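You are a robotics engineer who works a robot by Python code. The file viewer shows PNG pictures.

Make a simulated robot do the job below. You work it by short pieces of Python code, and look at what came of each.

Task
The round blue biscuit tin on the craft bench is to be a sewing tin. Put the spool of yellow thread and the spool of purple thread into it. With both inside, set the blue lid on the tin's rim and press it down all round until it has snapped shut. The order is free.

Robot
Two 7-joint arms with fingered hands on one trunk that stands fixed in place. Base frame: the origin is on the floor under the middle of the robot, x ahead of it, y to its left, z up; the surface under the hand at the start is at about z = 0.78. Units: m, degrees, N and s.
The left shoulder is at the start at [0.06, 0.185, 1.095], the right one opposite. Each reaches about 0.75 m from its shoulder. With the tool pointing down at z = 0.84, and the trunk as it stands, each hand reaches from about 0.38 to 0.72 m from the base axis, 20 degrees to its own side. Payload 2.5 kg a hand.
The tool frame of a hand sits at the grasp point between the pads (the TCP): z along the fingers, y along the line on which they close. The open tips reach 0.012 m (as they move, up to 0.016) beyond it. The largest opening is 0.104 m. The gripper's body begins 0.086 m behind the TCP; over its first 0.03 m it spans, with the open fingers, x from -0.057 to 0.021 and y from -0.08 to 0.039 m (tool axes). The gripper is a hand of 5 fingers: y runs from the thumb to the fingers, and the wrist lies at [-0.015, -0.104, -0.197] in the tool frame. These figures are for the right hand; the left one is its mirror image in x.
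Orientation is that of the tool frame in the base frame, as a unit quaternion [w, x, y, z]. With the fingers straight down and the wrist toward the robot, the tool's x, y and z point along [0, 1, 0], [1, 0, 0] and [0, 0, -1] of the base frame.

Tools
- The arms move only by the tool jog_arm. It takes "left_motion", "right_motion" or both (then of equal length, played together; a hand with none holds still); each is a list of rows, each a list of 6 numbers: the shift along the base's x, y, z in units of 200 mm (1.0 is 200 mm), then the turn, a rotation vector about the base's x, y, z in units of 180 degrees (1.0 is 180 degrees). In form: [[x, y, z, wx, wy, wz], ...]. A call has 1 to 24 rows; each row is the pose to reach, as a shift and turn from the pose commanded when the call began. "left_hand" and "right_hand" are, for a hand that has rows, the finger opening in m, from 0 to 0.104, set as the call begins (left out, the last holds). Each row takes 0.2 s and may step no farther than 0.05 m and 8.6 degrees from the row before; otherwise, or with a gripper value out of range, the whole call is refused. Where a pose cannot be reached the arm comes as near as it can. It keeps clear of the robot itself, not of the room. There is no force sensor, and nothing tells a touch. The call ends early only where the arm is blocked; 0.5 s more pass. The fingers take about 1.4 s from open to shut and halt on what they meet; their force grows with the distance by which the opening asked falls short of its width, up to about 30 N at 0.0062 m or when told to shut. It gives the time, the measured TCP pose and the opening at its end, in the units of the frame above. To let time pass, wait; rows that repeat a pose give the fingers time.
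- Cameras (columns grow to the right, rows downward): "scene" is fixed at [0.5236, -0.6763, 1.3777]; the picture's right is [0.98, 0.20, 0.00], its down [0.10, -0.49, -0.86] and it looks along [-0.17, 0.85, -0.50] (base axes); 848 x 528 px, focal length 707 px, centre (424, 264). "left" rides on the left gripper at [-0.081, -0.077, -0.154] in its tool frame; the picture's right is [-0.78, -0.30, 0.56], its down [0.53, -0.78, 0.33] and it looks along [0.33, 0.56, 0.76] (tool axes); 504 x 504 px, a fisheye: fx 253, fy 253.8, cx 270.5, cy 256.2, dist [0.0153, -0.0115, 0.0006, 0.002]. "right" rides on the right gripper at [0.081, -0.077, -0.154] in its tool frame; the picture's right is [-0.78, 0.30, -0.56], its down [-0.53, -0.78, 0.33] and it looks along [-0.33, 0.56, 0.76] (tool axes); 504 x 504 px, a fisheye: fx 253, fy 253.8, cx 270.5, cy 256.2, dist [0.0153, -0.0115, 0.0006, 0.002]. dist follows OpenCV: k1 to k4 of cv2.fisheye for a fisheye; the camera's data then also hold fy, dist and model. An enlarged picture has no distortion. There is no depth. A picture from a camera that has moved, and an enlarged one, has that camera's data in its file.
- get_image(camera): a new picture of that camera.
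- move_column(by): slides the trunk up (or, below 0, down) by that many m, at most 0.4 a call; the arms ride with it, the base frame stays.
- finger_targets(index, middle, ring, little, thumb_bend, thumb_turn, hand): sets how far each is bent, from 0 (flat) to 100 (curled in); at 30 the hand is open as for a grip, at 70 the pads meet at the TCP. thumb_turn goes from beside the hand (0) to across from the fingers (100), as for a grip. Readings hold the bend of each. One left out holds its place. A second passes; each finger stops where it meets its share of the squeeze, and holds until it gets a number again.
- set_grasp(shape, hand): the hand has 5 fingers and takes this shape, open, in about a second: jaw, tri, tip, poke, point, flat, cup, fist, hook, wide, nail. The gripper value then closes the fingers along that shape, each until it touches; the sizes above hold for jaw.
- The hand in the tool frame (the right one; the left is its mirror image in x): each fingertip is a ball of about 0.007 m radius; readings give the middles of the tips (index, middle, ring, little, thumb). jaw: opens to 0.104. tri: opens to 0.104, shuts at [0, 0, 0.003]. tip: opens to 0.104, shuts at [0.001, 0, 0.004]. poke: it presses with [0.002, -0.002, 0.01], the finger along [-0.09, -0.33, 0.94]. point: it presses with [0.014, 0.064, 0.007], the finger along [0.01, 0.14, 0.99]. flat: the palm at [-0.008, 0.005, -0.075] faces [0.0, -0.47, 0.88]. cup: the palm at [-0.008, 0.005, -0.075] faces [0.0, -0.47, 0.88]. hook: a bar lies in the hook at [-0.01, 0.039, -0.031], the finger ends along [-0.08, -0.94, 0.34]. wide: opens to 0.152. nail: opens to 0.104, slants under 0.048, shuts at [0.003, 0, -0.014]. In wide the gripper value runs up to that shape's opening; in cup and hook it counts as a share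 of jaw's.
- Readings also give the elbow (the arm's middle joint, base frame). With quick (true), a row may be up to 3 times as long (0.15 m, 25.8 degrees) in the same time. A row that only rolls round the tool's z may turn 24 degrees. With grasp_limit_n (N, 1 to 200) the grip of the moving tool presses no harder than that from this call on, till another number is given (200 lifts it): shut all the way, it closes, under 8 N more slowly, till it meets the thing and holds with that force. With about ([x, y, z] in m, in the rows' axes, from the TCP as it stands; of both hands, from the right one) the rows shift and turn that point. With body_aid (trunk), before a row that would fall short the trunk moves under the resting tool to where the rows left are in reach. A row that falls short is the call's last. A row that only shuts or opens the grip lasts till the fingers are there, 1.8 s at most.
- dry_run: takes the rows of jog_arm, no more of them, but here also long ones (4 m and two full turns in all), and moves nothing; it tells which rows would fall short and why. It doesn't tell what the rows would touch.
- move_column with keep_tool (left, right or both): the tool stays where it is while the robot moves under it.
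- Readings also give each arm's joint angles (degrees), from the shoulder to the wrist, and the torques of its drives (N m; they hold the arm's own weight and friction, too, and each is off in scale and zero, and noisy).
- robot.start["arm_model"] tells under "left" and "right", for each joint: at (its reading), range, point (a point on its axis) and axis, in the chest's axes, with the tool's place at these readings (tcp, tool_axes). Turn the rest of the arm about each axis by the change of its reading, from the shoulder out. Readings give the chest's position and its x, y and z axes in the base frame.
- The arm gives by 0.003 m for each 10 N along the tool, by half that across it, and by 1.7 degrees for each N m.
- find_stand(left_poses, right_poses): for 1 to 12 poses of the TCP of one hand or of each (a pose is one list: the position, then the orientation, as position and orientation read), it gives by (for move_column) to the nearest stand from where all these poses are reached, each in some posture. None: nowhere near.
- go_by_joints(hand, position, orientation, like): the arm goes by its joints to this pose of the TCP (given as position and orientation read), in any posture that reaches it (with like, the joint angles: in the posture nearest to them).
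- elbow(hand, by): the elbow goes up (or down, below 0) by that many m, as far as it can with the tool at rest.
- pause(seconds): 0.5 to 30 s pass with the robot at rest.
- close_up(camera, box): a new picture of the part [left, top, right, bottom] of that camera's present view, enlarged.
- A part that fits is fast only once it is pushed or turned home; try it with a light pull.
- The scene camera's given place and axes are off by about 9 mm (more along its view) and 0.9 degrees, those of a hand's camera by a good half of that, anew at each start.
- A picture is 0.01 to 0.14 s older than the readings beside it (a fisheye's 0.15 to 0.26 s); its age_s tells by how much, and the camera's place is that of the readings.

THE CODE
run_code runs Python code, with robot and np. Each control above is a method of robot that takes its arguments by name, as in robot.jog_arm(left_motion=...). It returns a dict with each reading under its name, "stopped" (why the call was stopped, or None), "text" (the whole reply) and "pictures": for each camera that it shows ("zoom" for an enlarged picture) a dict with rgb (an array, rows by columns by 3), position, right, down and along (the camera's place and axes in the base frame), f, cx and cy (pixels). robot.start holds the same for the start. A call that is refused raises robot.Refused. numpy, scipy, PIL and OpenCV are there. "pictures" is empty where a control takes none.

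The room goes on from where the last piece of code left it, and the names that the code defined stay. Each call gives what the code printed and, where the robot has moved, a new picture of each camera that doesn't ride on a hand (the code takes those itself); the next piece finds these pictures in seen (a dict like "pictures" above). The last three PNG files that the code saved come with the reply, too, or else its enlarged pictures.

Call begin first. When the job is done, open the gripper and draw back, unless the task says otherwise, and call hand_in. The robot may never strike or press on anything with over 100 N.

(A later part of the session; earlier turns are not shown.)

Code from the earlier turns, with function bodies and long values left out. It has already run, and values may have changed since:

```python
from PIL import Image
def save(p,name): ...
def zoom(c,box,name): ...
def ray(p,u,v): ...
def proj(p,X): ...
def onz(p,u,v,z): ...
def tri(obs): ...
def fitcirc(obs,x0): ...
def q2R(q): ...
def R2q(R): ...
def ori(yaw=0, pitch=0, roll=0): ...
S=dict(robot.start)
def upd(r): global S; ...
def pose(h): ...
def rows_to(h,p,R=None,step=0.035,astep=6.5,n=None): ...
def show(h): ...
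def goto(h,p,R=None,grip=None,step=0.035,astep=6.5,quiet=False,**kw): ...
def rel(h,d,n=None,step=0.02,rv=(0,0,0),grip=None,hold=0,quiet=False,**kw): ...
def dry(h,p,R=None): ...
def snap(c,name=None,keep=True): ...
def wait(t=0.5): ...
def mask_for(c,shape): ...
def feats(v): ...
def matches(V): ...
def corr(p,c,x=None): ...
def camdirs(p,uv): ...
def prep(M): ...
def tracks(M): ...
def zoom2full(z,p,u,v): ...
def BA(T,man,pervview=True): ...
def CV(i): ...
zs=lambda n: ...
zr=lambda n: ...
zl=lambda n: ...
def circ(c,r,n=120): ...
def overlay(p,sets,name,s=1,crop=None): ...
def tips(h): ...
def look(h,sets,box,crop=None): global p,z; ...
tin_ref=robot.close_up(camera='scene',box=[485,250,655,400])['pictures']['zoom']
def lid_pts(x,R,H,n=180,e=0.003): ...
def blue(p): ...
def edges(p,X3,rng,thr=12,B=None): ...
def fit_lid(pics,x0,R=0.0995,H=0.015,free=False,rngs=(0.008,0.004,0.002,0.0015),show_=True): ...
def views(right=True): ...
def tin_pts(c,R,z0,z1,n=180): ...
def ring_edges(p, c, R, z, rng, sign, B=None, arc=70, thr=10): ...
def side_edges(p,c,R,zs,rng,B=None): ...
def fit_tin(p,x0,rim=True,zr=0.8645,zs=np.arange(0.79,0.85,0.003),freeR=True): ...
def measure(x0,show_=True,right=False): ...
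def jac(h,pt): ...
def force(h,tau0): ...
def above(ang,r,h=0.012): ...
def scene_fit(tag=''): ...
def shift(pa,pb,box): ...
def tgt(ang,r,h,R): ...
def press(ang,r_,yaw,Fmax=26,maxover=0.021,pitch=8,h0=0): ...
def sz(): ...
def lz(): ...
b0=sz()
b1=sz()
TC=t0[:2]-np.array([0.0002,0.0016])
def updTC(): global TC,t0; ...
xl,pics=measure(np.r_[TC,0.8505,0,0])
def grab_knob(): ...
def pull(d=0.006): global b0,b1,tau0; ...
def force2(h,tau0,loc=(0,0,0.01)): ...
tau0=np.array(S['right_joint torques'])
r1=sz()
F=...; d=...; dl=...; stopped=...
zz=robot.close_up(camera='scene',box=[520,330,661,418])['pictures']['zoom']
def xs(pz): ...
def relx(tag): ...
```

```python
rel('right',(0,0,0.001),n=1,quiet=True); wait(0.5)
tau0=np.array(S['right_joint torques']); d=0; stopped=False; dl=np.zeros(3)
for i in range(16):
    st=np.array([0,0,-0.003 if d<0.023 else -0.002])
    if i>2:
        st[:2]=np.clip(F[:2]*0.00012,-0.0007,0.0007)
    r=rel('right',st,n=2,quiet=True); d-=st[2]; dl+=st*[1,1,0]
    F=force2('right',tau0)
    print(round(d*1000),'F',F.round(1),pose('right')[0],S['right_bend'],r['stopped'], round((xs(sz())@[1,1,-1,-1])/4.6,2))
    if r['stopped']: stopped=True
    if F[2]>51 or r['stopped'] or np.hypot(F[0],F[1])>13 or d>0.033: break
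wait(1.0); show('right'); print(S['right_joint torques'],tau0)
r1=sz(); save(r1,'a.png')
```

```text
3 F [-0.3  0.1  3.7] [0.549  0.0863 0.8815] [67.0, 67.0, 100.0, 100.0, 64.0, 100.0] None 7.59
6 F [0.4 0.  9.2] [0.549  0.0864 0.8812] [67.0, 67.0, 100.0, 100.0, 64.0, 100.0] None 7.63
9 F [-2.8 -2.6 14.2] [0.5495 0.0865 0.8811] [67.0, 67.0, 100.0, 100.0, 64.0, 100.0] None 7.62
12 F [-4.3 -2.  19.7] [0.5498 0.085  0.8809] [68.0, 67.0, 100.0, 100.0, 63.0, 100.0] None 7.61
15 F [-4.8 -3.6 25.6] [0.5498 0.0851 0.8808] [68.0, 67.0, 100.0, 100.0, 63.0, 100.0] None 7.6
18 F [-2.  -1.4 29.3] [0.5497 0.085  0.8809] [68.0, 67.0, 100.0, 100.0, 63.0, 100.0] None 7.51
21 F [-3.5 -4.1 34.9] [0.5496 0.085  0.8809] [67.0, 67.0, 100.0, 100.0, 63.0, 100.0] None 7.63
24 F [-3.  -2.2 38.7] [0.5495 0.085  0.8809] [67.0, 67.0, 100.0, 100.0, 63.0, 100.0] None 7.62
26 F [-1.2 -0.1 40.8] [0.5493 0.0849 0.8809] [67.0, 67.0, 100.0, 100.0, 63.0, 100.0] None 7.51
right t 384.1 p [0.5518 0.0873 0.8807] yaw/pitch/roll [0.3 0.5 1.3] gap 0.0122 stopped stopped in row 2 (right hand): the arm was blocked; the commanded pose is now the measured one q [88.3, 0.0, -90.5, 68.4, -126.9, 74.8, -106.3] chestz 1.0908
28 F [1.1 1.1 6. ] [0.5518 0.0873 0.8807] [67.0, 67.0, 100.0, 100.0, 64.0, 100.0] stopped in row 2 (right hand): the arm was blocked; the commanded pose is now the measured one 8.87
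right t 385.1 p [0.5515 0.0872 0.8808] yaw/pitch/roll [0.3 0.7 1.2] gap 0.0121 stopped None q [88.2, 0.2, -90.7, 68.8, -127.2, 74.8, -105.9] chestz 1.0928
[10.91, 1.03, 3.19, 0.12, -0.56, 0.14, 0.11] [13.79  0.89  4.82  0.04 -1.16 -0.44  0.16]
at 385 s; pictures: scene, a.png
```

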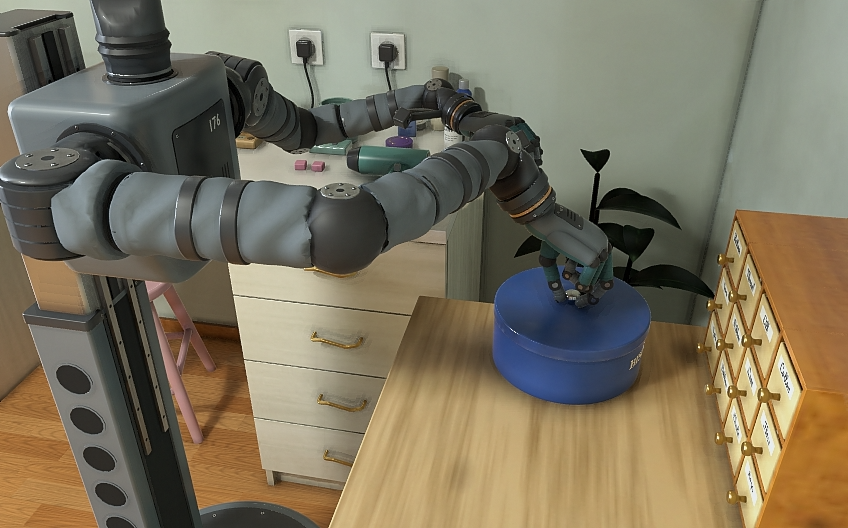

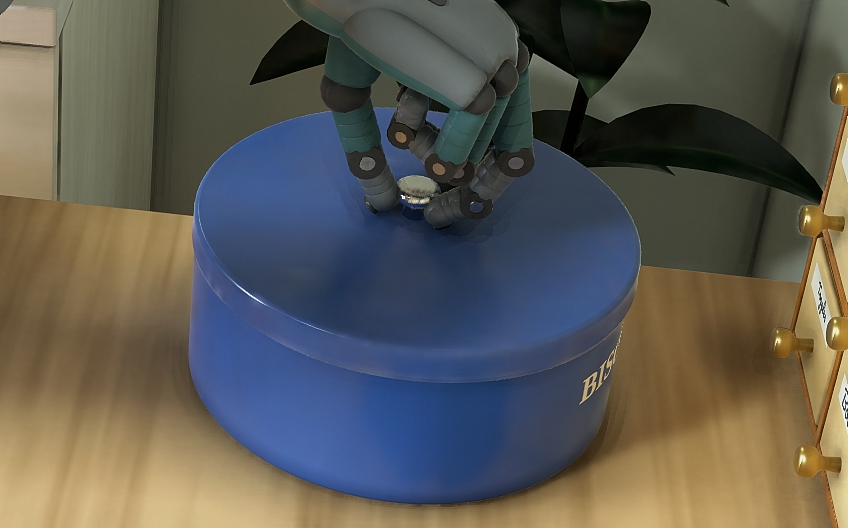

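```python
def lrel(pz):
    B=blue(pz);out=[]
    for rows in [(225,255),(310,350)]:
        v=[]
        for y in range(*rows):
            b=B[y,172:210];g=np.diff(b);j=np.argmax(g);lo=max(j-2,0);w=np.clip(g[lo:j+3],0,None);v.append(172+(w*np.arange(lo,lo+len(w))).sum()/w.sum())
        out.append(np.mean(v))
    return round((out[0]-out[1])/2.3,2),np.round(out,2)
print('rest after 2nd round',lrel(pics[0]));print('b0',lrel(b0));print('b1',lrel(b1));print('now',lrel(r1))
for dx in (-0.002,-0.002,0.002,0.002):
    rel('right',(dx,0,0),n=3,quiet=True); wait(0.5); print(dx,lrel(sz()),pose('right')[0],force2('right',tau0).round(1))
```

```text
rest after 2nd round (np.float64(0.59), array([187.2 , 185.83]))
b0 (np.float64(0.45), array([186.86, 185.82]))
b1 (np.float64(1.3), array([189.48, 186.48]))
now (np.float64(1.33), array([191.76, 188.69]))
-0.002 (np.float64(0.97), array([190.9 , 188.68])) [0.5521 0.086  0.8797] [2.3 0.9 6.6]
-0.002 (np.float64(-0.36), array([187.21, 188.04])) [0.5505 0.0868 0.8801] [ 3.4 -0.3  6.7]
0.002 (np.float64(-0.32), array([187.71, 188.43])) [0.551  0.0868 0.8801] [-1.4 -1.3  7.8]
0.002 (np.float64(1.24), array([191.63, 188.77])) [0.5513 0.0853 0.881 ] [-1.2 -0.9  8.2]
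at 390 s; pictures: scene, 613_zoom.png, 616_zoom.png, 619_zoom.png
```

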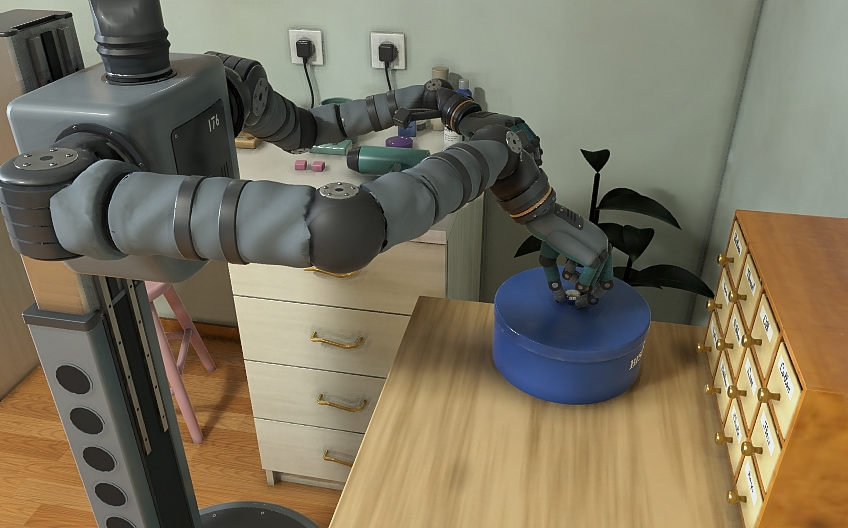

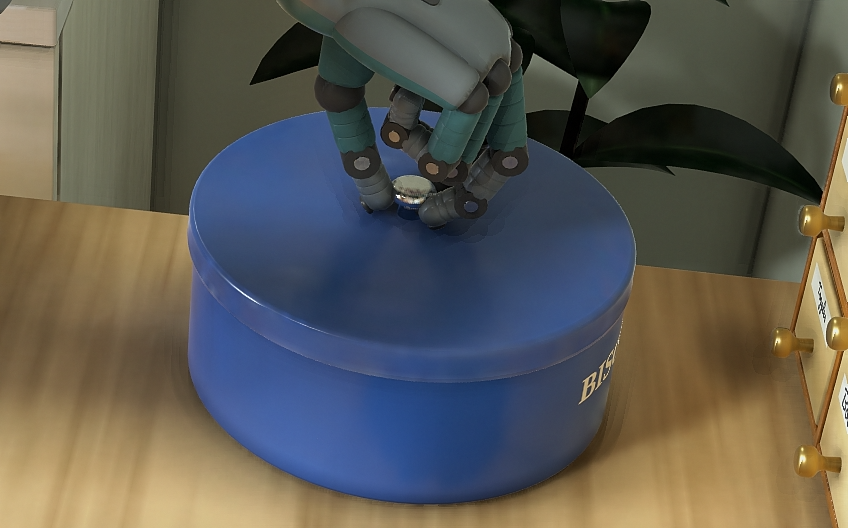

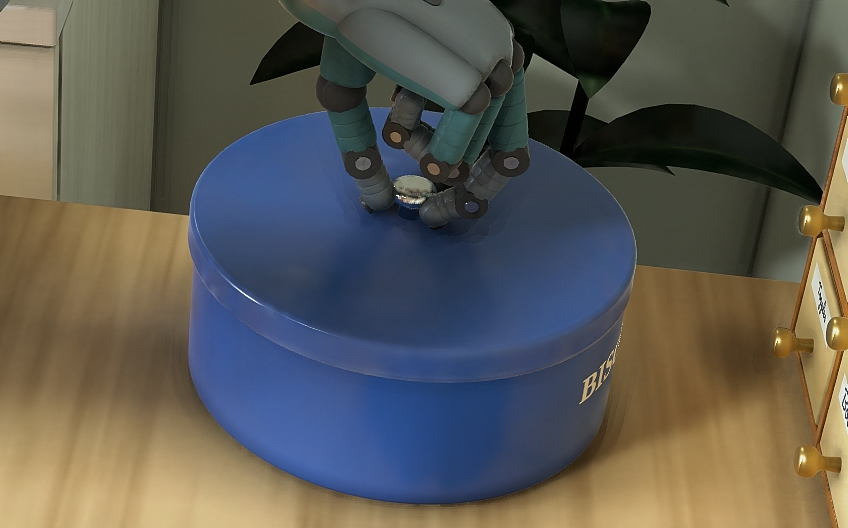

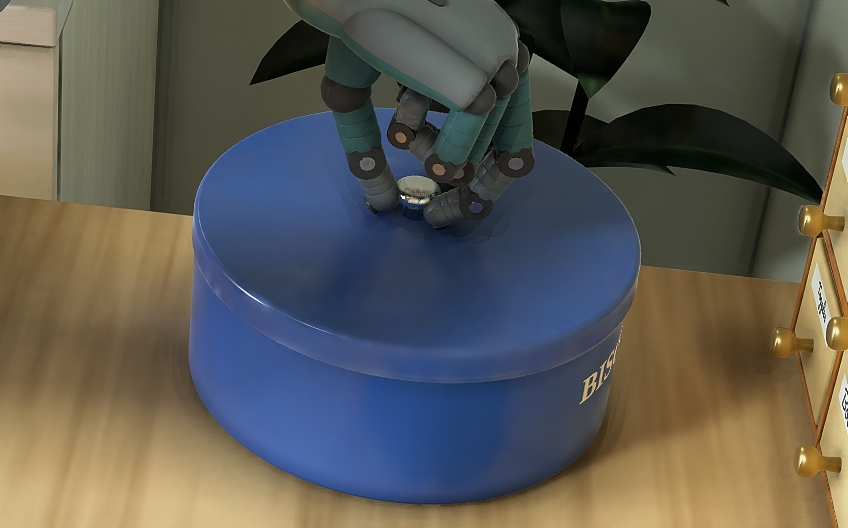

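```python
rel('right',(0,0,0.002),n=2,quiet=True); wait(0.5); print('unloaded',lrel(sz()))
rel('right',(0,0,0),n=1,grip=0.042,quiet=True); wait(); print('opened',lrel(sz()))
rel('right',(0,0,0.06),step=0.012); wait(1.0); print('free',lrel(sz()))
t0=np.array([0.5525,0.086,0.0975]);updTC()
xl,pics=measure(np.r_[TC,0.8505,0,0])
```

```text
unloaded (np.float64(1.17), array([191.5, 188.8]))
opened (np.float64(0.06), array([190.16, 190.03]))
right t 395.2 p [0.5521 0.0867 0.9393] yaw/pitch/roll [0.2 0.7 1.1] gap 0.0424 stopped None q [94.7, -0.1, -87.0, 68.0, -121.9, 79.5, -109.5] chestz 1.0928
free (np.float64(0.08), array([190.18, 190.  ]))
tin [0.5536 0.0866 0.0974] 120 med mm 0.11
tin [0.5536 0.0866 0.0974] 120 med mm 0.11
tin [0.5539 0.0825 0.098 ] 121 med mm 0.11
lid bottom centre [0.5527 0.0841 0.8509] tilt deg (about x,y) [-0.2587 -0.1814] R,H [0.0995 0.015 ] n [124, 125] med mm [0.08, 0.22]
offset mm [-0.6875 -0.9279] bottom above rim mm -13.614315460788951
at 396 s; pictures: scene, a.png, b.png
```

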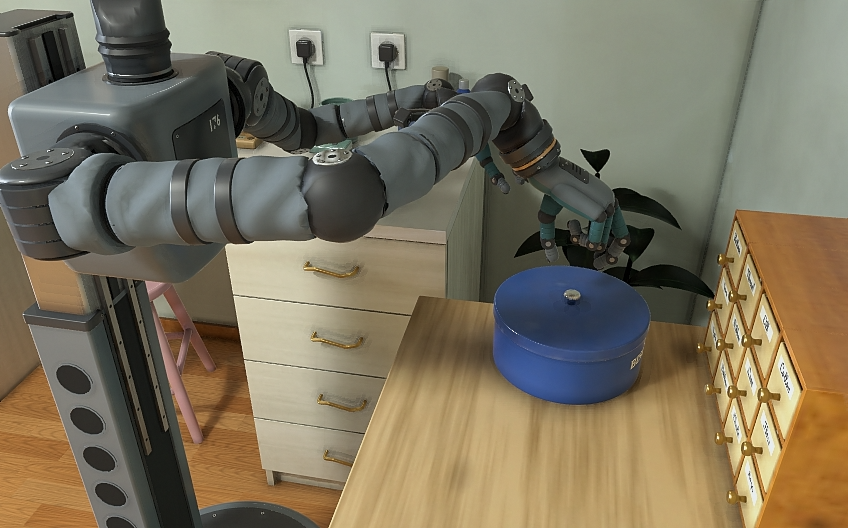

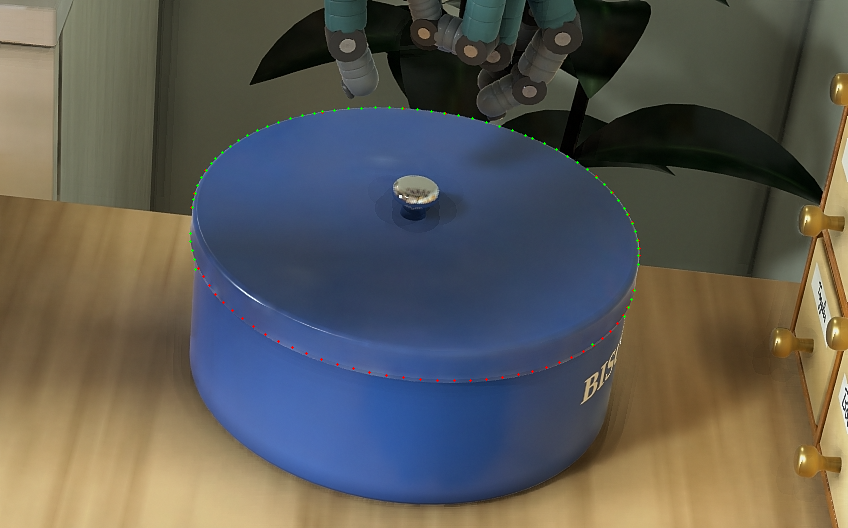

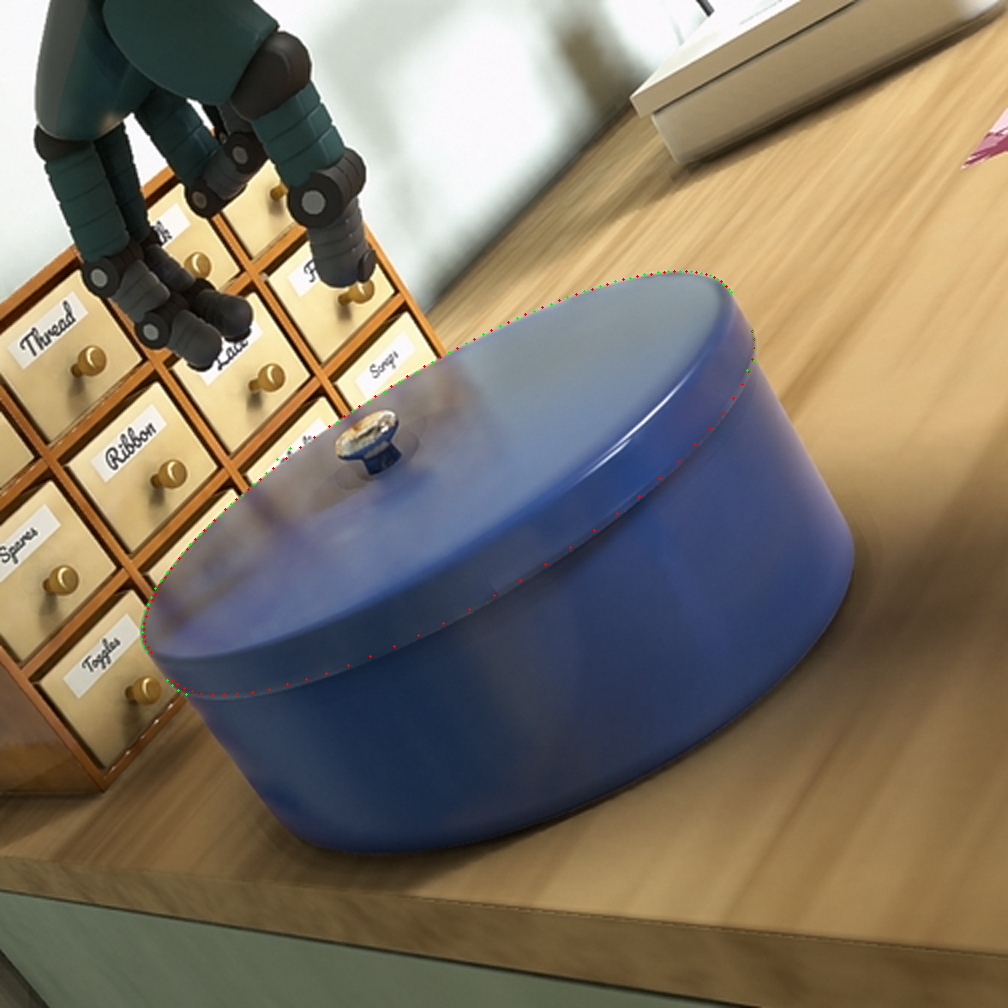

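```python
def press(ang,r_,yaw,Fmax=26,maxover=0.021,pitch=8,h0=0,first=0.008,hold=0.5,watch=False,quiet=False):
    R=ori(yaw,pitch)
    goto('right',tgt(ang,r_,0.035+h0,R),R,step=0.02,quiet=True)
    goto('right',tgt(ang,r_,0.005+h0,R),R,step=0.01,quiet=True); wait()
    p0=pose('right')[0];gap=p0[2]-tgt(ang,r_,h0,R)[2]
    tau0=np.array(S['right_joint torques']);d=0;dl=np.zeros(3);F=np.zeros(3)
    step=gap+first
    while True:
        lat=np.r_[np.clip(F[:2]*0.00012,-0.0007,0.0007),0]
        r=rel('right',lat+[0,0,-step],n=max(2,int(np.ceil(step/0.003))),quiet=True);d+=step;dl+=lat
        F=force('right',tau0)
        end=F[2]>=Fmax or d-gap>=maxover or r['stopped'] or np.hypot(F[0],F[1])>10
        if end or not quiet: print(' ang',ang,'over mm',round((d-gap)*1000,1),'F',F.round(1),'tip',tips('right')[0],'bend',S['right_bend'][0],r['stopped'],lrel(sz()) if watch else '')
        if end: break
        step=0.003
    wait(hold)
    if not r['stopped']: rel('right',np.array([0,0,d])-dl,step=0.004,quiet=True)
    pp=pose('right')[0]
    goto('right',(pp[0],pp[1],tgt(ang,r_,0.035+h0,R)[2]),None,step=0.015,quiet=True)
    if watch: print(' after',lrel(sz()))
upd(robot.set_grasp(shape='poke',hand='right')); wait()
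press(-90,0.075,0,Fmax=33,maxover=0.022,pitch=7,first=0.002,watch=True)
press(90,0.075,20,Fmax=33,maxover=0.022,pitch=9,first=0.002,watch=True)
save(sz(),'a.png')
```

```text
ang -90 over mm 2.0 F [-0.9 -0.5  4.7] tip [0.5552 0.0103 0.8739] bend 71.0 None (np.float64(0.05), array([190.09, 189.96]))
 ang -90 over mm 5.0 F [-1.1 -1.9  8. ] tip [0.5554 0.0104 0.8738] bend 71.0 None (np.float64(0.09), array([190.22, 190.02]))
 ang -90 over mm 8.0 F [-2.3 -1.9 13.7] tip [0.5557 0.0104 0.8741] bend 71.0 None (np.float64(0.07), array([190.2 , 190.03]))
 ang -90 over mm 11.0 F [-3.  -3.  18.7] tip [0.5552 0.0091 0.8739] bend 71.0 None (np.float64(0.08), array([190.3 , 190.11]))
 ang -90 over mm 14.0 F [-1.8 -2.1 22.5] tip [0.5564 0.0109 0.8741] bend 71.0 None (np.float64(0.1), array([190.37, 190.16]))
 ang -90 over mm 17.0 F [-1.8 -2.  26.1] tip [0.5567 0.0109 0.8739] bend 71.0 None (np.float64(0.11), array([190.48, 190.23]))
 ang -90 over mm 20.0 F [-3.5 -3.4 30.8] tip [0.5564 0.0109 0.8738] bend 71.0 None (np.float64(0.11), array([190.5 , 190.25]))
 ang -90 over mm 23.0 F [-3.6 -2.2 33.7] tip [0.5562 0.0109 0.8737] bend 71.0 None (np.float64(0.1), array([190.5 , 190.26]))
 after (np.float64(0.1), array([190.55, 190.32]))
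 ang 90 over mm 2.0 F [-1.1 -1.9  6.2] tip [0.5546 0.1611 0.8729] bend 71.0 None (np.float64(0.11), array([190.61, 190.37]))
 ang 90 over mm 5.0 F [-0.4 -1.7  9. ] tip [0.5548 0.1613 0.8727] bend 71.0 None (np.float64(0.09), array([190.58, 190.36]))
 ang 90 over mm 8.0 F [ 0.7 -1.5 12.3] tip [0.5544 0.1605 0.8734] bend 71.0 None (np.float64(0.12), array([190.08, 189.82]))
 ang 90 over mm 11.0 F [ 0.8 -0.7 18.2] tip [0.5537 0.1635 0.8724] bend 71.0 None (np.float64(0.11), array([188.91, 188.65]))
 ang 90 over mm 14.0 F [-0.9 -1.5 21.8] tip [0.5523 0.1631 0.8713] bend 71.0 None (np.float64(0.1), array([188.09, 187.85]))
 ang 90 over mm 17.0 F [-1.4 -2.4 26.6] tip [0.5521 0.1631 0.8716] bend 71.0 None (np.float64(-0.02), array([186.45, 186.49]))
 ang 90 over mm 20.0 F [-1.7 -1.  29.3] tip [0.5532 0.1614 0.8724] bend 71.0 None (np.float64(-0.05), array([185.19, 185.3 ]))
 ang 90 over mm 23.0 F [-3.8 -2.8 34.3] tip [0.5542 0.1626 0.871 ] bend 70.0 None (np.float64(-0.04), array([185.45, 185.54]))
 after (np.float64(0.1), array([188.37, 188.14]))
at 426 s; pictures: scene, a.png
```

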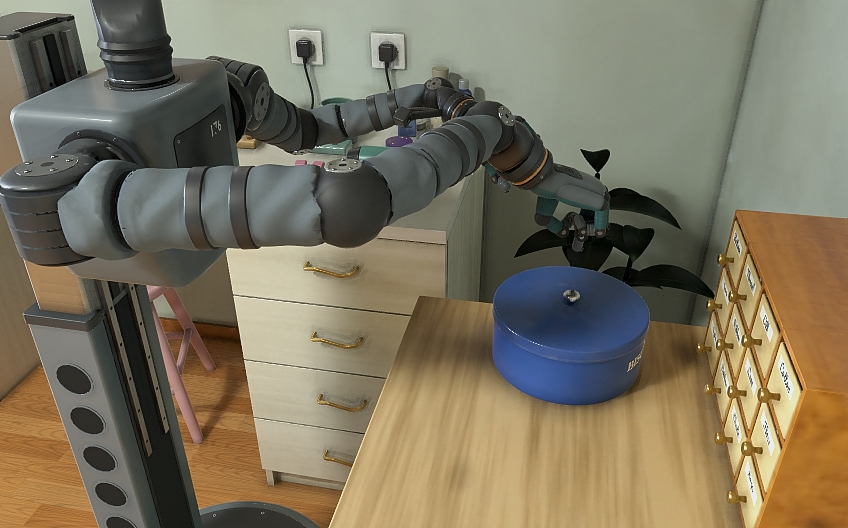

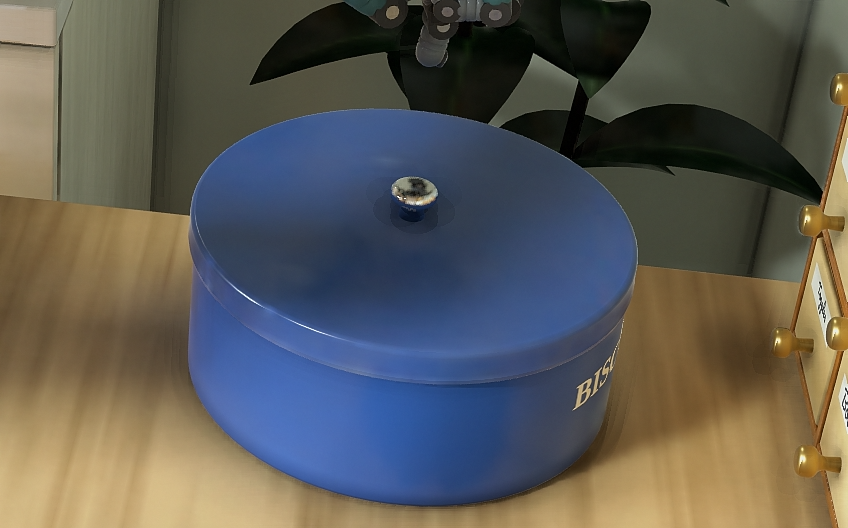

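```python
for a in [(135,0.068,15),(180,0.068,10),(-135,0.068,0),(-45,0.068,10),(0,0.068,15),(45,0.068,15)]:
    updTC(); press(*a,Fmax=33,maxover=0.022,pitch=7,first=0.011,watch=True,quiet=True)
updTC()
R=ori(0,0)
def tipto(c,R,**kw): return goto('right',np.array(c)-R.apply([0.002,0,0.003]),R,**kw)
tipto([TC[0]+0.028,TC[1],0.91],R,quiet=True)
tipto([TC[0]+0.026,TC[1],0.8795],R,step=0.008,quiet=True); wait(); print(tips('right')[0],TC,lrel(sz()))
save(sz(),'a.png'); save(lz(),'b.png')
```

```text
tin [0.5529 0.0854 0.0975] 121 med mm 0.11
 ang 135 over mm 23.0 F [-3.7 -4.  36.7] tip [0.5056 0.1329 0.8745] bend 71.0 None (np.float64(-0.01), array([187.03, 187.06]))
 after (np.float64(-0.11), array([186.66, 186.9 ]))
tin [0.5524 0.0846 0.0975] 121 med mm 0.1
 ang 180 over mm 20.0 F [-1.5 -3.6 34.4] tip [0.4845 0.0829 0.8732] bend 72.0 None (np.float64(-0.12), array([186.57, 186.85]))
 after (np.float64(-0.09), array([186.85, 187.06]))
tin [0.5524 0.0847 0.0975] 121 med mm 0.1
 ang -135 over mm 17.0 F [-2.4 -4.7 33.5] tip [0.5042 0.0363 0.8754] bend 71.0 None (np.float64(-0.1), array([186.83, 187.06]))
 after (np.float64(-0.07), array([187.01, 187.18]))
tin [0.5525 0.0848 0.0975] 121 med mm 0.1
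 ang -45 over mm 23.0 F [ 0.  -2.8 33.6] tip [0.601  0.0353 0.8745] bend 72.0 None (np.float64(-0.06), array([187.04, 187.17]))
 after (np.float64(-0.1), array([186.71, 186.93]))
tin [0.5524 0.0849 0.0975] 121 med mm 0.08
 ang 0 over mm 23.0 F [-4.3 -3.2 34.7] tip [0.62   0.0833 0.8737] bend 71.0 None (np.float64(-0.0), array([187.26, 187.27]))
 after (np.float64(-0.03), array([189.31, 189.38]))
tin [0.5535 0.0845 0.0974] 121 med mm 0.11
 ang 45 over mm 23.0 F [ 6.3 -1.4 30.2] tip [0.6037 0.1316 0.8744] bend 73.0 None (np.float64(0.03), array([188.75, 188.68]))
 after (np.float64(0.03), array([188.72, 188.64]))
tin [0.5533 0.0847 0.0975] 121 med mm 0.11
[0.5779 0.0863 0.8796] [0.5531 0.0831] (np.float64(-0.01), array([188.68, 188.71]))
at 495 s; pictures: scene, a.png, b.png
```

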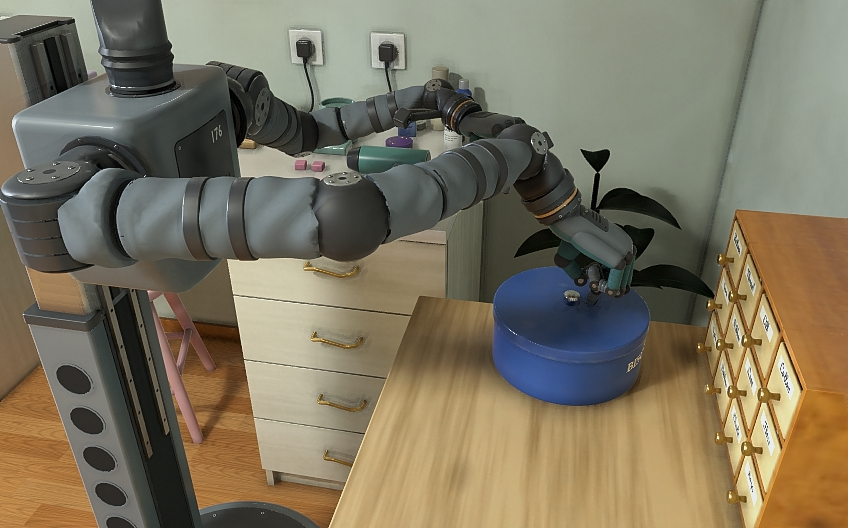

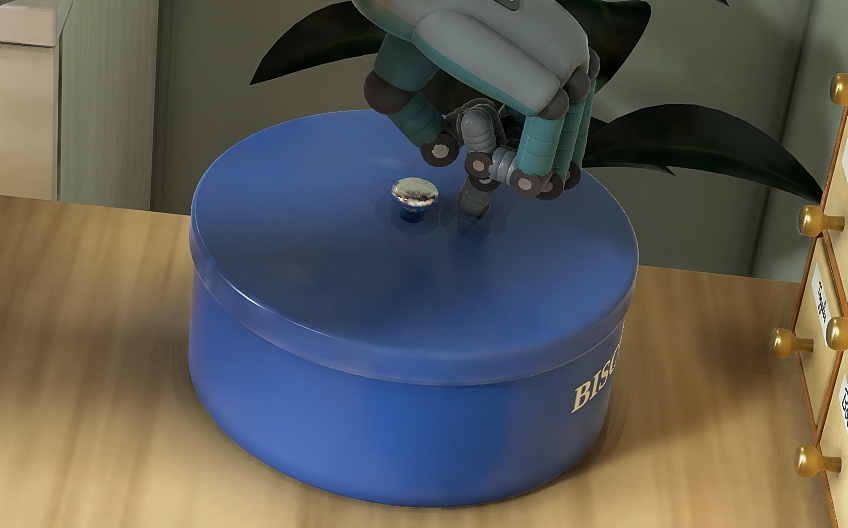

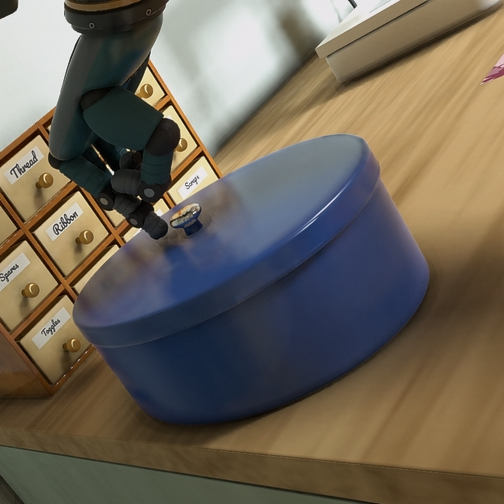

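```python
rel('right',(-0.005,-0.003,0),n=3,quiet=True); wait(); a0=lrel(sz()); print(a0,tips('right')[0])
for i in range(6):
    rel('right',(-0.0012,0,0),n=2,quiet=True); wait(); a=lrel(sz()); print(a,tips('right')[0])
    if a0[1][1]-a[1][1]>3: break
rel('right',(0.006,0,0),n=3,quiet=True); wait(); print(lrel(sz()))
# the same from the other side
rel('right',(0,0,0.035),quiet=True)
updTC();R=ori(0,16)
tipto([TC[0]-0.03,TC[1],0.915],R,quiet=True)
tipto([TC[0]-0.03,TC[1],0.8805],R,step=0.008,quiet=True); wait(); print(tips('right')[0],TC,lrel(sz()))
save(sz(),'a.png'); save(lz(),'b.png')
```

```text
(np.float64(-0.0), array([188.69, 188.7 ])) [0.5723 0.0827 0.8801]
(np.float64(-0.02), array([188.68, 188.72])) [0.5714 0.0823 0.8804]
(np.float64(-0.02), array([188.68, 188.72])) [0.5704 0.0826 0.8793]
(np.float64(-0.03), array([188.65, 188.72])) [0.5692 0.0832 0.8793]
(np.float64(-0.03), array([188.64, 188.71])) [0.5702 0.0782 0.8784]
(np.float64(-0.02), array([188.67, 188.71])) [0.5695 0.0801 0.8802]
(np.float64(-0.02), array([188.65, 188.69])) [0.5676 0.0801 0.879 ]
(np.float64(-0.01), array([188.67, 188.7 ]))
tin [0.5533 0.0847 0.0975] 121 med mm 0.11
[0.5219 0.0819 0.8833] [0.5531 0.0831] (np.float64(-0.03), array([188.63, 188.69]))
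at 509 s; pictures: scene, a.png, b.png
```

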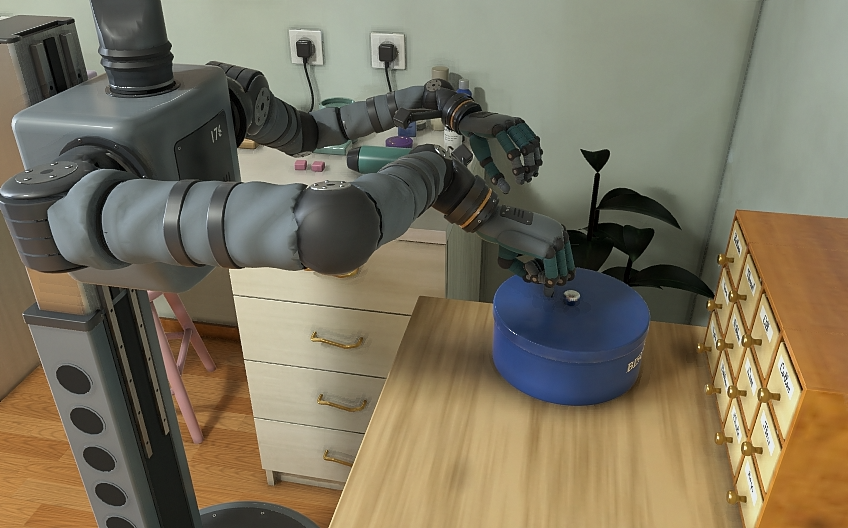

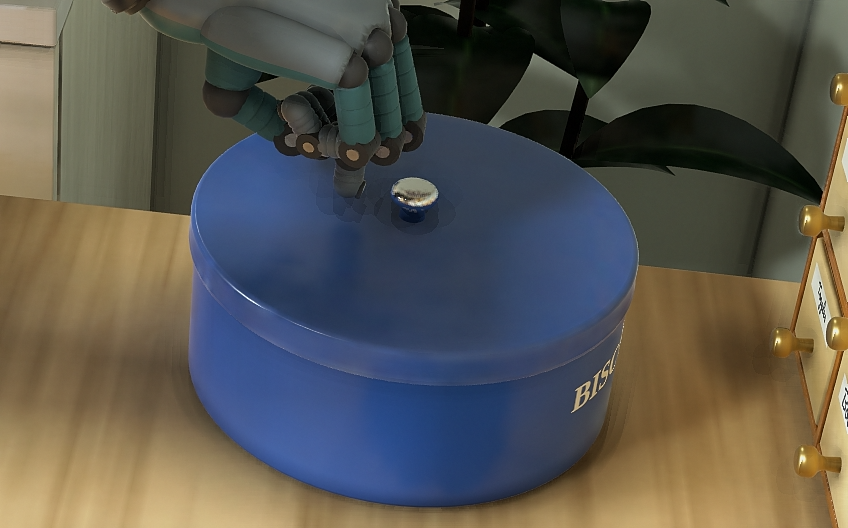

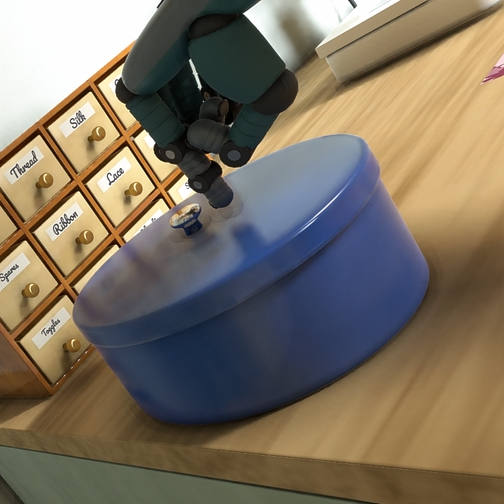

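```python
tau0=np.array(S['right_joint torques'])
rel('right',(0.008,0.0005,-0.003),n=4,quiet=True); wait(); a0=lrel(sz()); print(a0,tips('right')[0])
for i in range(10):
    rel('right',(0.0013,0,0),n=2,quiet=True); wait(); a=lrel(sz()); print(a,tips('right')[0],force('right',tau0).round(1))
    if a[1][1]-a0[1][1]>2.5: break
save(sz(),'a.png'); save(lz(),'b.png')
```

```text
(np.float64(-0.05), array([188.61, 188.71])) [0.5304 0.0829 0.8796]
(np.float64(-0.03), array([188.62, 188.7 ])) [0.5312 0.0841 0.8793] [-0.2 -0.1  0.4]
(np.float64(-0.04), array([188.62, 188.71])) [0.5326 0.0834 0.8801] [-1.8 -1.3  2.4]
(np.float64(-0.03), array([188.63, 188.7 ])) [0.5339 0.0824 0.8799] [-0.7 -0.5  0.9]
(np.float64(-0.04), array([188.7 , 188.78])) [0.5361 0.0835 0.8808] [-3.2 -0.2  2.5]
(np.float64(-0.0), array([199.24, 199.25])) [0.5392 0.0847 0.8811] [-2.  -0.8  1.2]
at 517 s; pictures: scene, a.png, b.png
```

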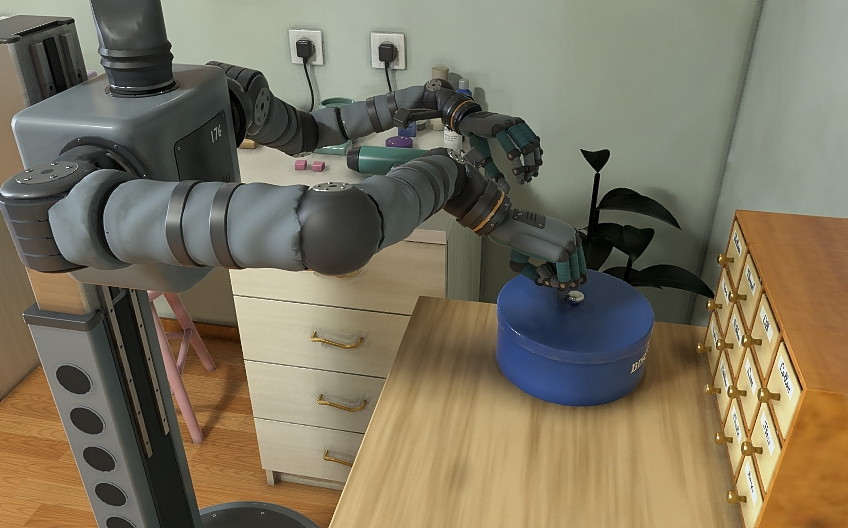

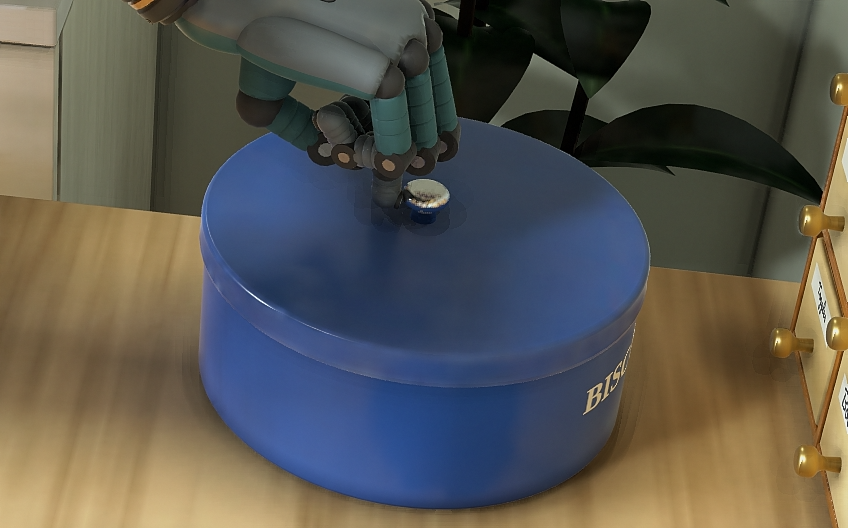

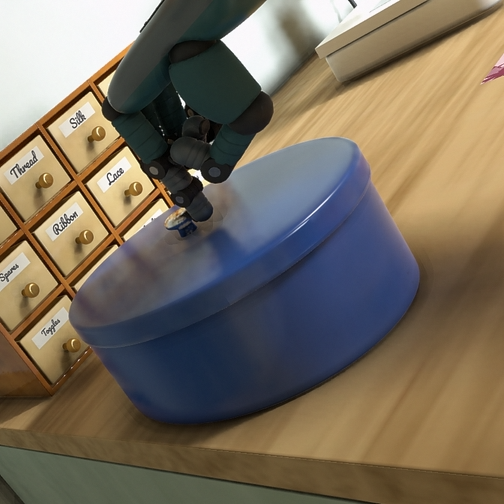

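```python
rel('right',(-0.008,0,0),n=3,quiet=True); rel('right',(0,0,0.04),quiet=True); wait()
t0=np.array([0.5578,0.0847,0.0975]); updTC(); print(lrel(sz()))
goto('right',(TC[0]-0.001,TC[1]+0.0003,0.935),ori(0),step=0.02,quiet=True)
upd(robot.set_grasp(shape='tri',hand='right'))
rel('right',(0,0,0),n=1,grip=0.040,quiet=True)
goto('right',(TC[0]-0.001,TC[1]+0.0003,0.897),ori(0),step=0.012,quiet=True); wait()
goto('right',(TC[0]-0.001,TC[1]+0.0003,0.8830),ori(0),step=0.004,quiet=True); wait(); show('right')
c0=sz();print('before grip',lrel(c0))
def report(tag,ref):
    c=sz()
    s1=shift(ref,c,(205,120,330,215));s2=shift(ref,c,(330,480,560,522));s3=shift(ref,c,(580,365,618,420))
    print(tag,lrel(c),'lid edge',s1.round(1),'foot',s2.round(1),'letters',s3.round(1),'tcp',pose('right')[0],'F',force2('right',tau0).round(1),S['right_bend'][:2],S['right_bend'][4]);return c
tau0=np.array(S['right_joint torques'])
rel('right',(0,0,0),n=1,grip=0.0,grasp_limit_n=7,quiet=True); wait(1.5)
c1=report('gripped',c0)
save(c1,'a.png'); save(lz(),'b.png')
```

```text
tin [0.5582 0.0844 0.0974] 121 med mm 0.12
(np.float64(-0.02), array([199.26, 199.29]))
right t 526.9 p [0.5538 0.0835 0.8833] yaw/pitch/roll [ 0.  -0.1  0.1] gap 0.0387 stopped None q [93.8, -0.7, -95.1, 66.6, -119.9, 73.5, -106.7] chestz 1.0781
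before grip (np.float64(-0.01), array([199.27, 199.31]))
gripped (np.float64(0.02), array([197.54, 197.5 ])) lid edge [-1.8 -0.3] foot [-1.5 -0.5] letters [-1.9 -0.5] tcp [0.5543 0.0831 0.8831] F [ 2.5 -1.1 -0.6] [64.0, 66.0] 64.0
at 530 s; pictures: scene, a.png, b.png
```

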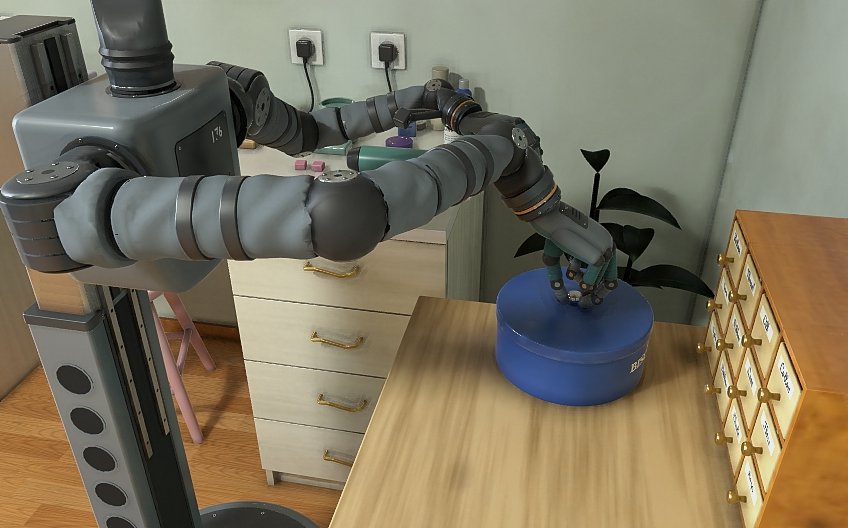

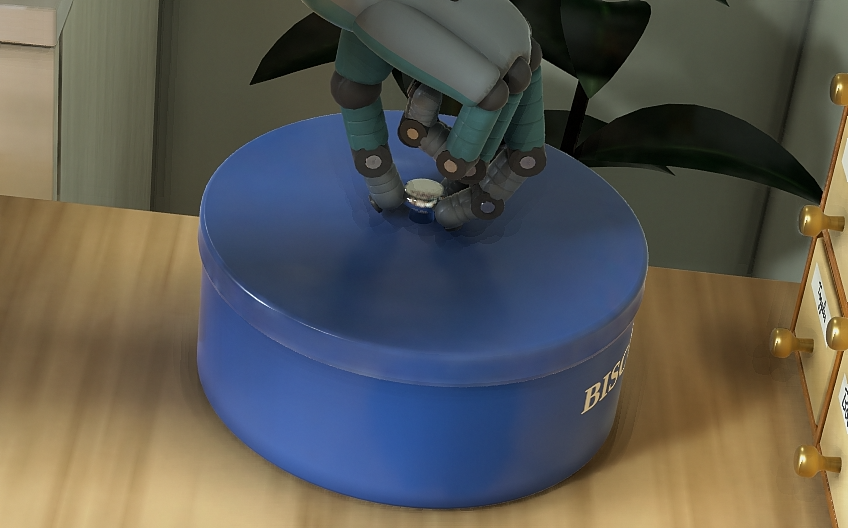

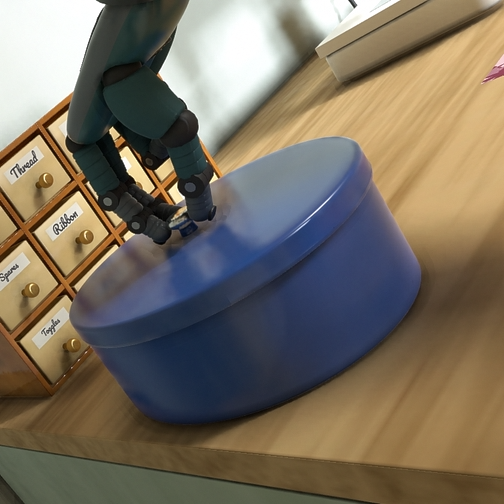

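```python
for i in range(6):
    rel('right',(0,0,0.001),n=2,quiet=True); wait(0.5); c=report('up %d'%(i+1),c1)
Image.fromarray(np.vstack([c1['rgb'][80:,150:700],c['rgb'][80:,150:700]])).save('a.png'); save(lz(),'b.png')
```

```text
up 1 (np.float64(0.06), array([196.61, 196.47])) lid edge [-1.  -0.4] foot [-0.5 -0.5] letters [-1.1 -0.5] tcp [0.5541 0.0834 0.8834] F [ 0.9 -0.8 -0.4] [64.0, 66.0] 64.0
up 2 (np.float64(-0.07), array([195.44, 195.61])) lid edge [-2.  -1.6] foot [-1.3 -0.8] letters [-2.2 -0.7] tcp [0.5547 0.0816 0.8845] F [ 0.2 -0.2 -1. ] [65.0, 66.0] 63.0
up 3 (np.float64(-0.01), array([195.61, 195.64])) lid edge [-1.7 -1.8] foot [-1.3 -0.8] letters [-2.2 -0.7] tcp [0.5549 0.0815 0.8843] F [-0.1 -0.2 -0.9] [65.0, 66.0] 63.0
up 4 (np.float64(-0.06), array([195.49, 195.63])) lid edge [-1.8 -2.3] foot [-1.3 -0.8] letters [-2.2 -0.7] tcp [0.5546 0.0822 0.8853] F [ 0.  -0.3 -0.8] [65.0, 66.0] 63.0
up 5 (np.float64(0.59), array([196.97, 195.61])) lid edge [-0.2 -4.2] foot [-1.3 -0.8] letters [-2.2 -0.7] tcp [0.5543 0.0832 0.8881] F [-0.4 -0.2 -0.8] [65.0, 66.0] 63.0
up 6 (np.float64(0.58), array([196.94, 195.62])) lid edge [-0.2 -4.1] foot [-1.4 -0.8] letters [-2.2 -0.7] tcp [0.5543 0.0833 0.8881] F [ 0.5 -0.1 -1.1] [65.0, 66.0] 63.0
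at 537 s; pictures: scene, a.png, b.png
```

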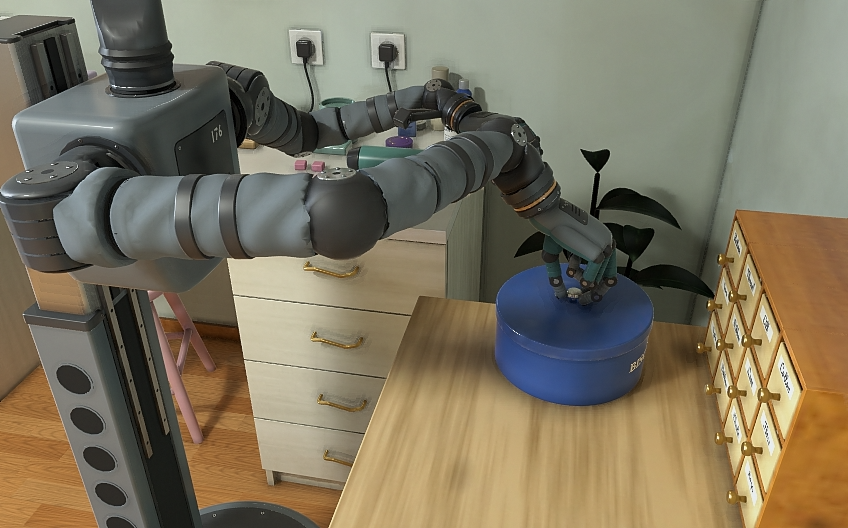

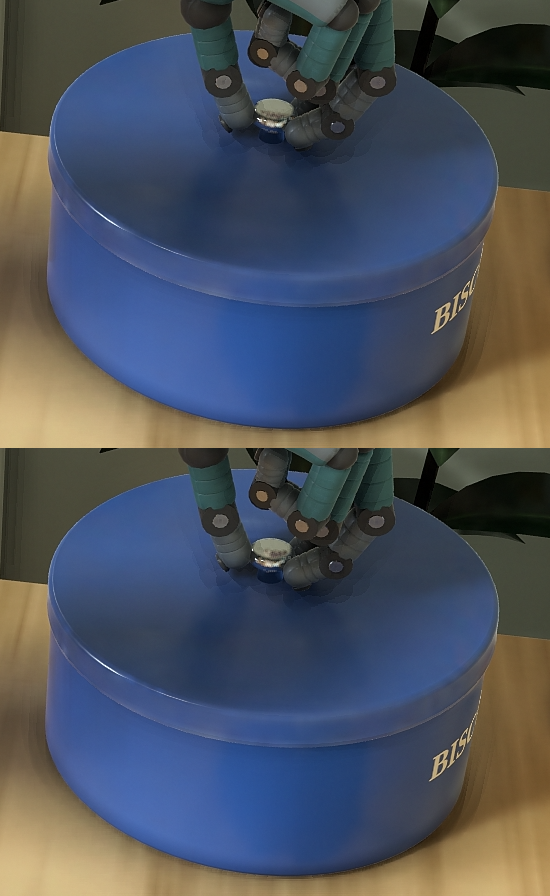

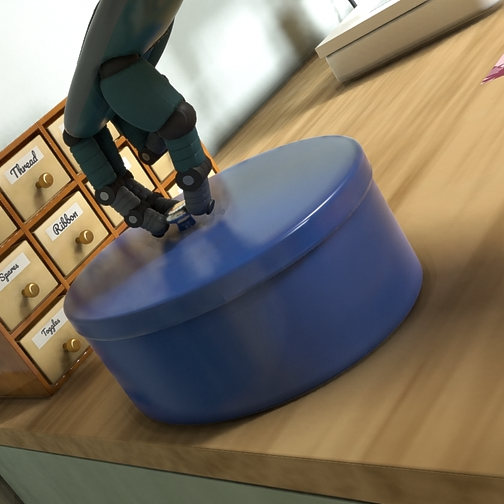

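```python
rel('right',(-0.0004,0,-0.002),n=3,quiet=True); wait(0.5); report('down',c1)
rel('right',(0,0,0),n=1,grip=0.042,quiet=True); wait(); report('opened',c1)
rel('right',(0,0,0.05),step=0.012,quiet=True); wait(1.0); report('free',c1)
upd(robot.set_grasp(shape='poke',hand='right')); wait()
def nudge(nmax=10):
    global tau0
    updTC();R=ori(0,16)
    tipto([TC[0]-0.03,TC[1],0.915],R,quiet=True)
    tipto([TC[0]-0.03,TC[1],0.881],R,step=0.008,quiet=True); wait()
    t=tips('right')[0]
    rel('right',(TC[0]-0.0225-t[0],TC[1]-t[1],0.880-t[2]),n=4,quiet=True); wait(); a0=lrel(sz()); print(a0,tips('right')[0])
    tau0=np.array(S['right_joint torques'])
    for i in range(nmax):
        rel('right',(0.001,0,0),n=2,quiet=True); wait(); a=lrel(sz()); print(a,tips('right')[0],force('right',tau0).round(1))
        if a[1][1]-a0[1][1]>1.5 or a[0]-a0[0]>0.45: break
    rel('right',(-0.008,0,0),n=3,quiet=True); rel('right',(0,0,0.04),quiet=True); wait(); print('end',lrel(sz()))
def lrel(pz):
    B=blue(pz);out=[]
    for rows in [(225,255),(310,350)]:
        v=[]
        for y in range(*rows):
            b=B[y,165:235];g=np.diff(b);j=np.argmax(g);lo=max(j-2,0);w=np.clip(g[lo:j+3],0,None);v.append(165+(w*np.arange(lo,lo+len(w))).sum()/w.sum())
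        out.append(np.median(v)*0+np.mean(v))
    return round(float((out[0]-out[1])/2.3),2),np.round(out,2)
nudge()
save(sz(),'a.png')
```

```text
down (np.float64(0.85), array([197.56, 195.6 ])) lid edge [ 0.2 -2.4] foot [-1.4 -0.8] letters [-2.2 -0.7] tcp [0.5541 0.0823 0.8871] F [ 0.5  0.2 -1. ] [65.0, 66.0] 63.0
opened (np.float64(-0.35), array([194.81, 195.63])) lid edge [-5.3  1.4] foot [-1.4 -0.8] letters [-2.2 -0.7] tcp [0.5548 0.0827 0.885 ] F [0.1 0.1 0.2] [54.0, 54.0] 54.0
free (np.float64(-0.35), array([194.82, 195.61])) lid edge [-1.6 -2. ] foot [-1.9 -0.9] letters [-2.2 -0.7] tcp [0.5542 0.0827 0.9369] F [-0.7  0.5  0.5] [54.0, 54.0] 54.0
tin [0.5565 0.085  0.0975] 121 med mm 0.1
(-0.36, array([194.78, 195.61])) [0.5351 0.0826 0.8804]
(-0.36, array([194.76, 195.59])) [0.5358 0.0816 0.8802] [0.3 0.1 0. ]
(-0.36, array([194.78, 195.61])) [0.5366 0.0814 0.8801] [-1.1 -0.5  1.4]
(-0.37, array([194.77, 195.62])) [0.5384 0.0827 0.8797] [-0.   0.4 -0.2]
(-0.37, array([194.77, 195.63])) [0.537  0.0819 0.8815] [-0.2  0.6 -0. ]
(1.02, array([197.95, 195.62])) [0.5385 0.0825 0.8785] [-0.5 -0.4  0.6]
end (1.01, array([197.95, 195.62]))
at 557 s; pictures: scene, a.png
```

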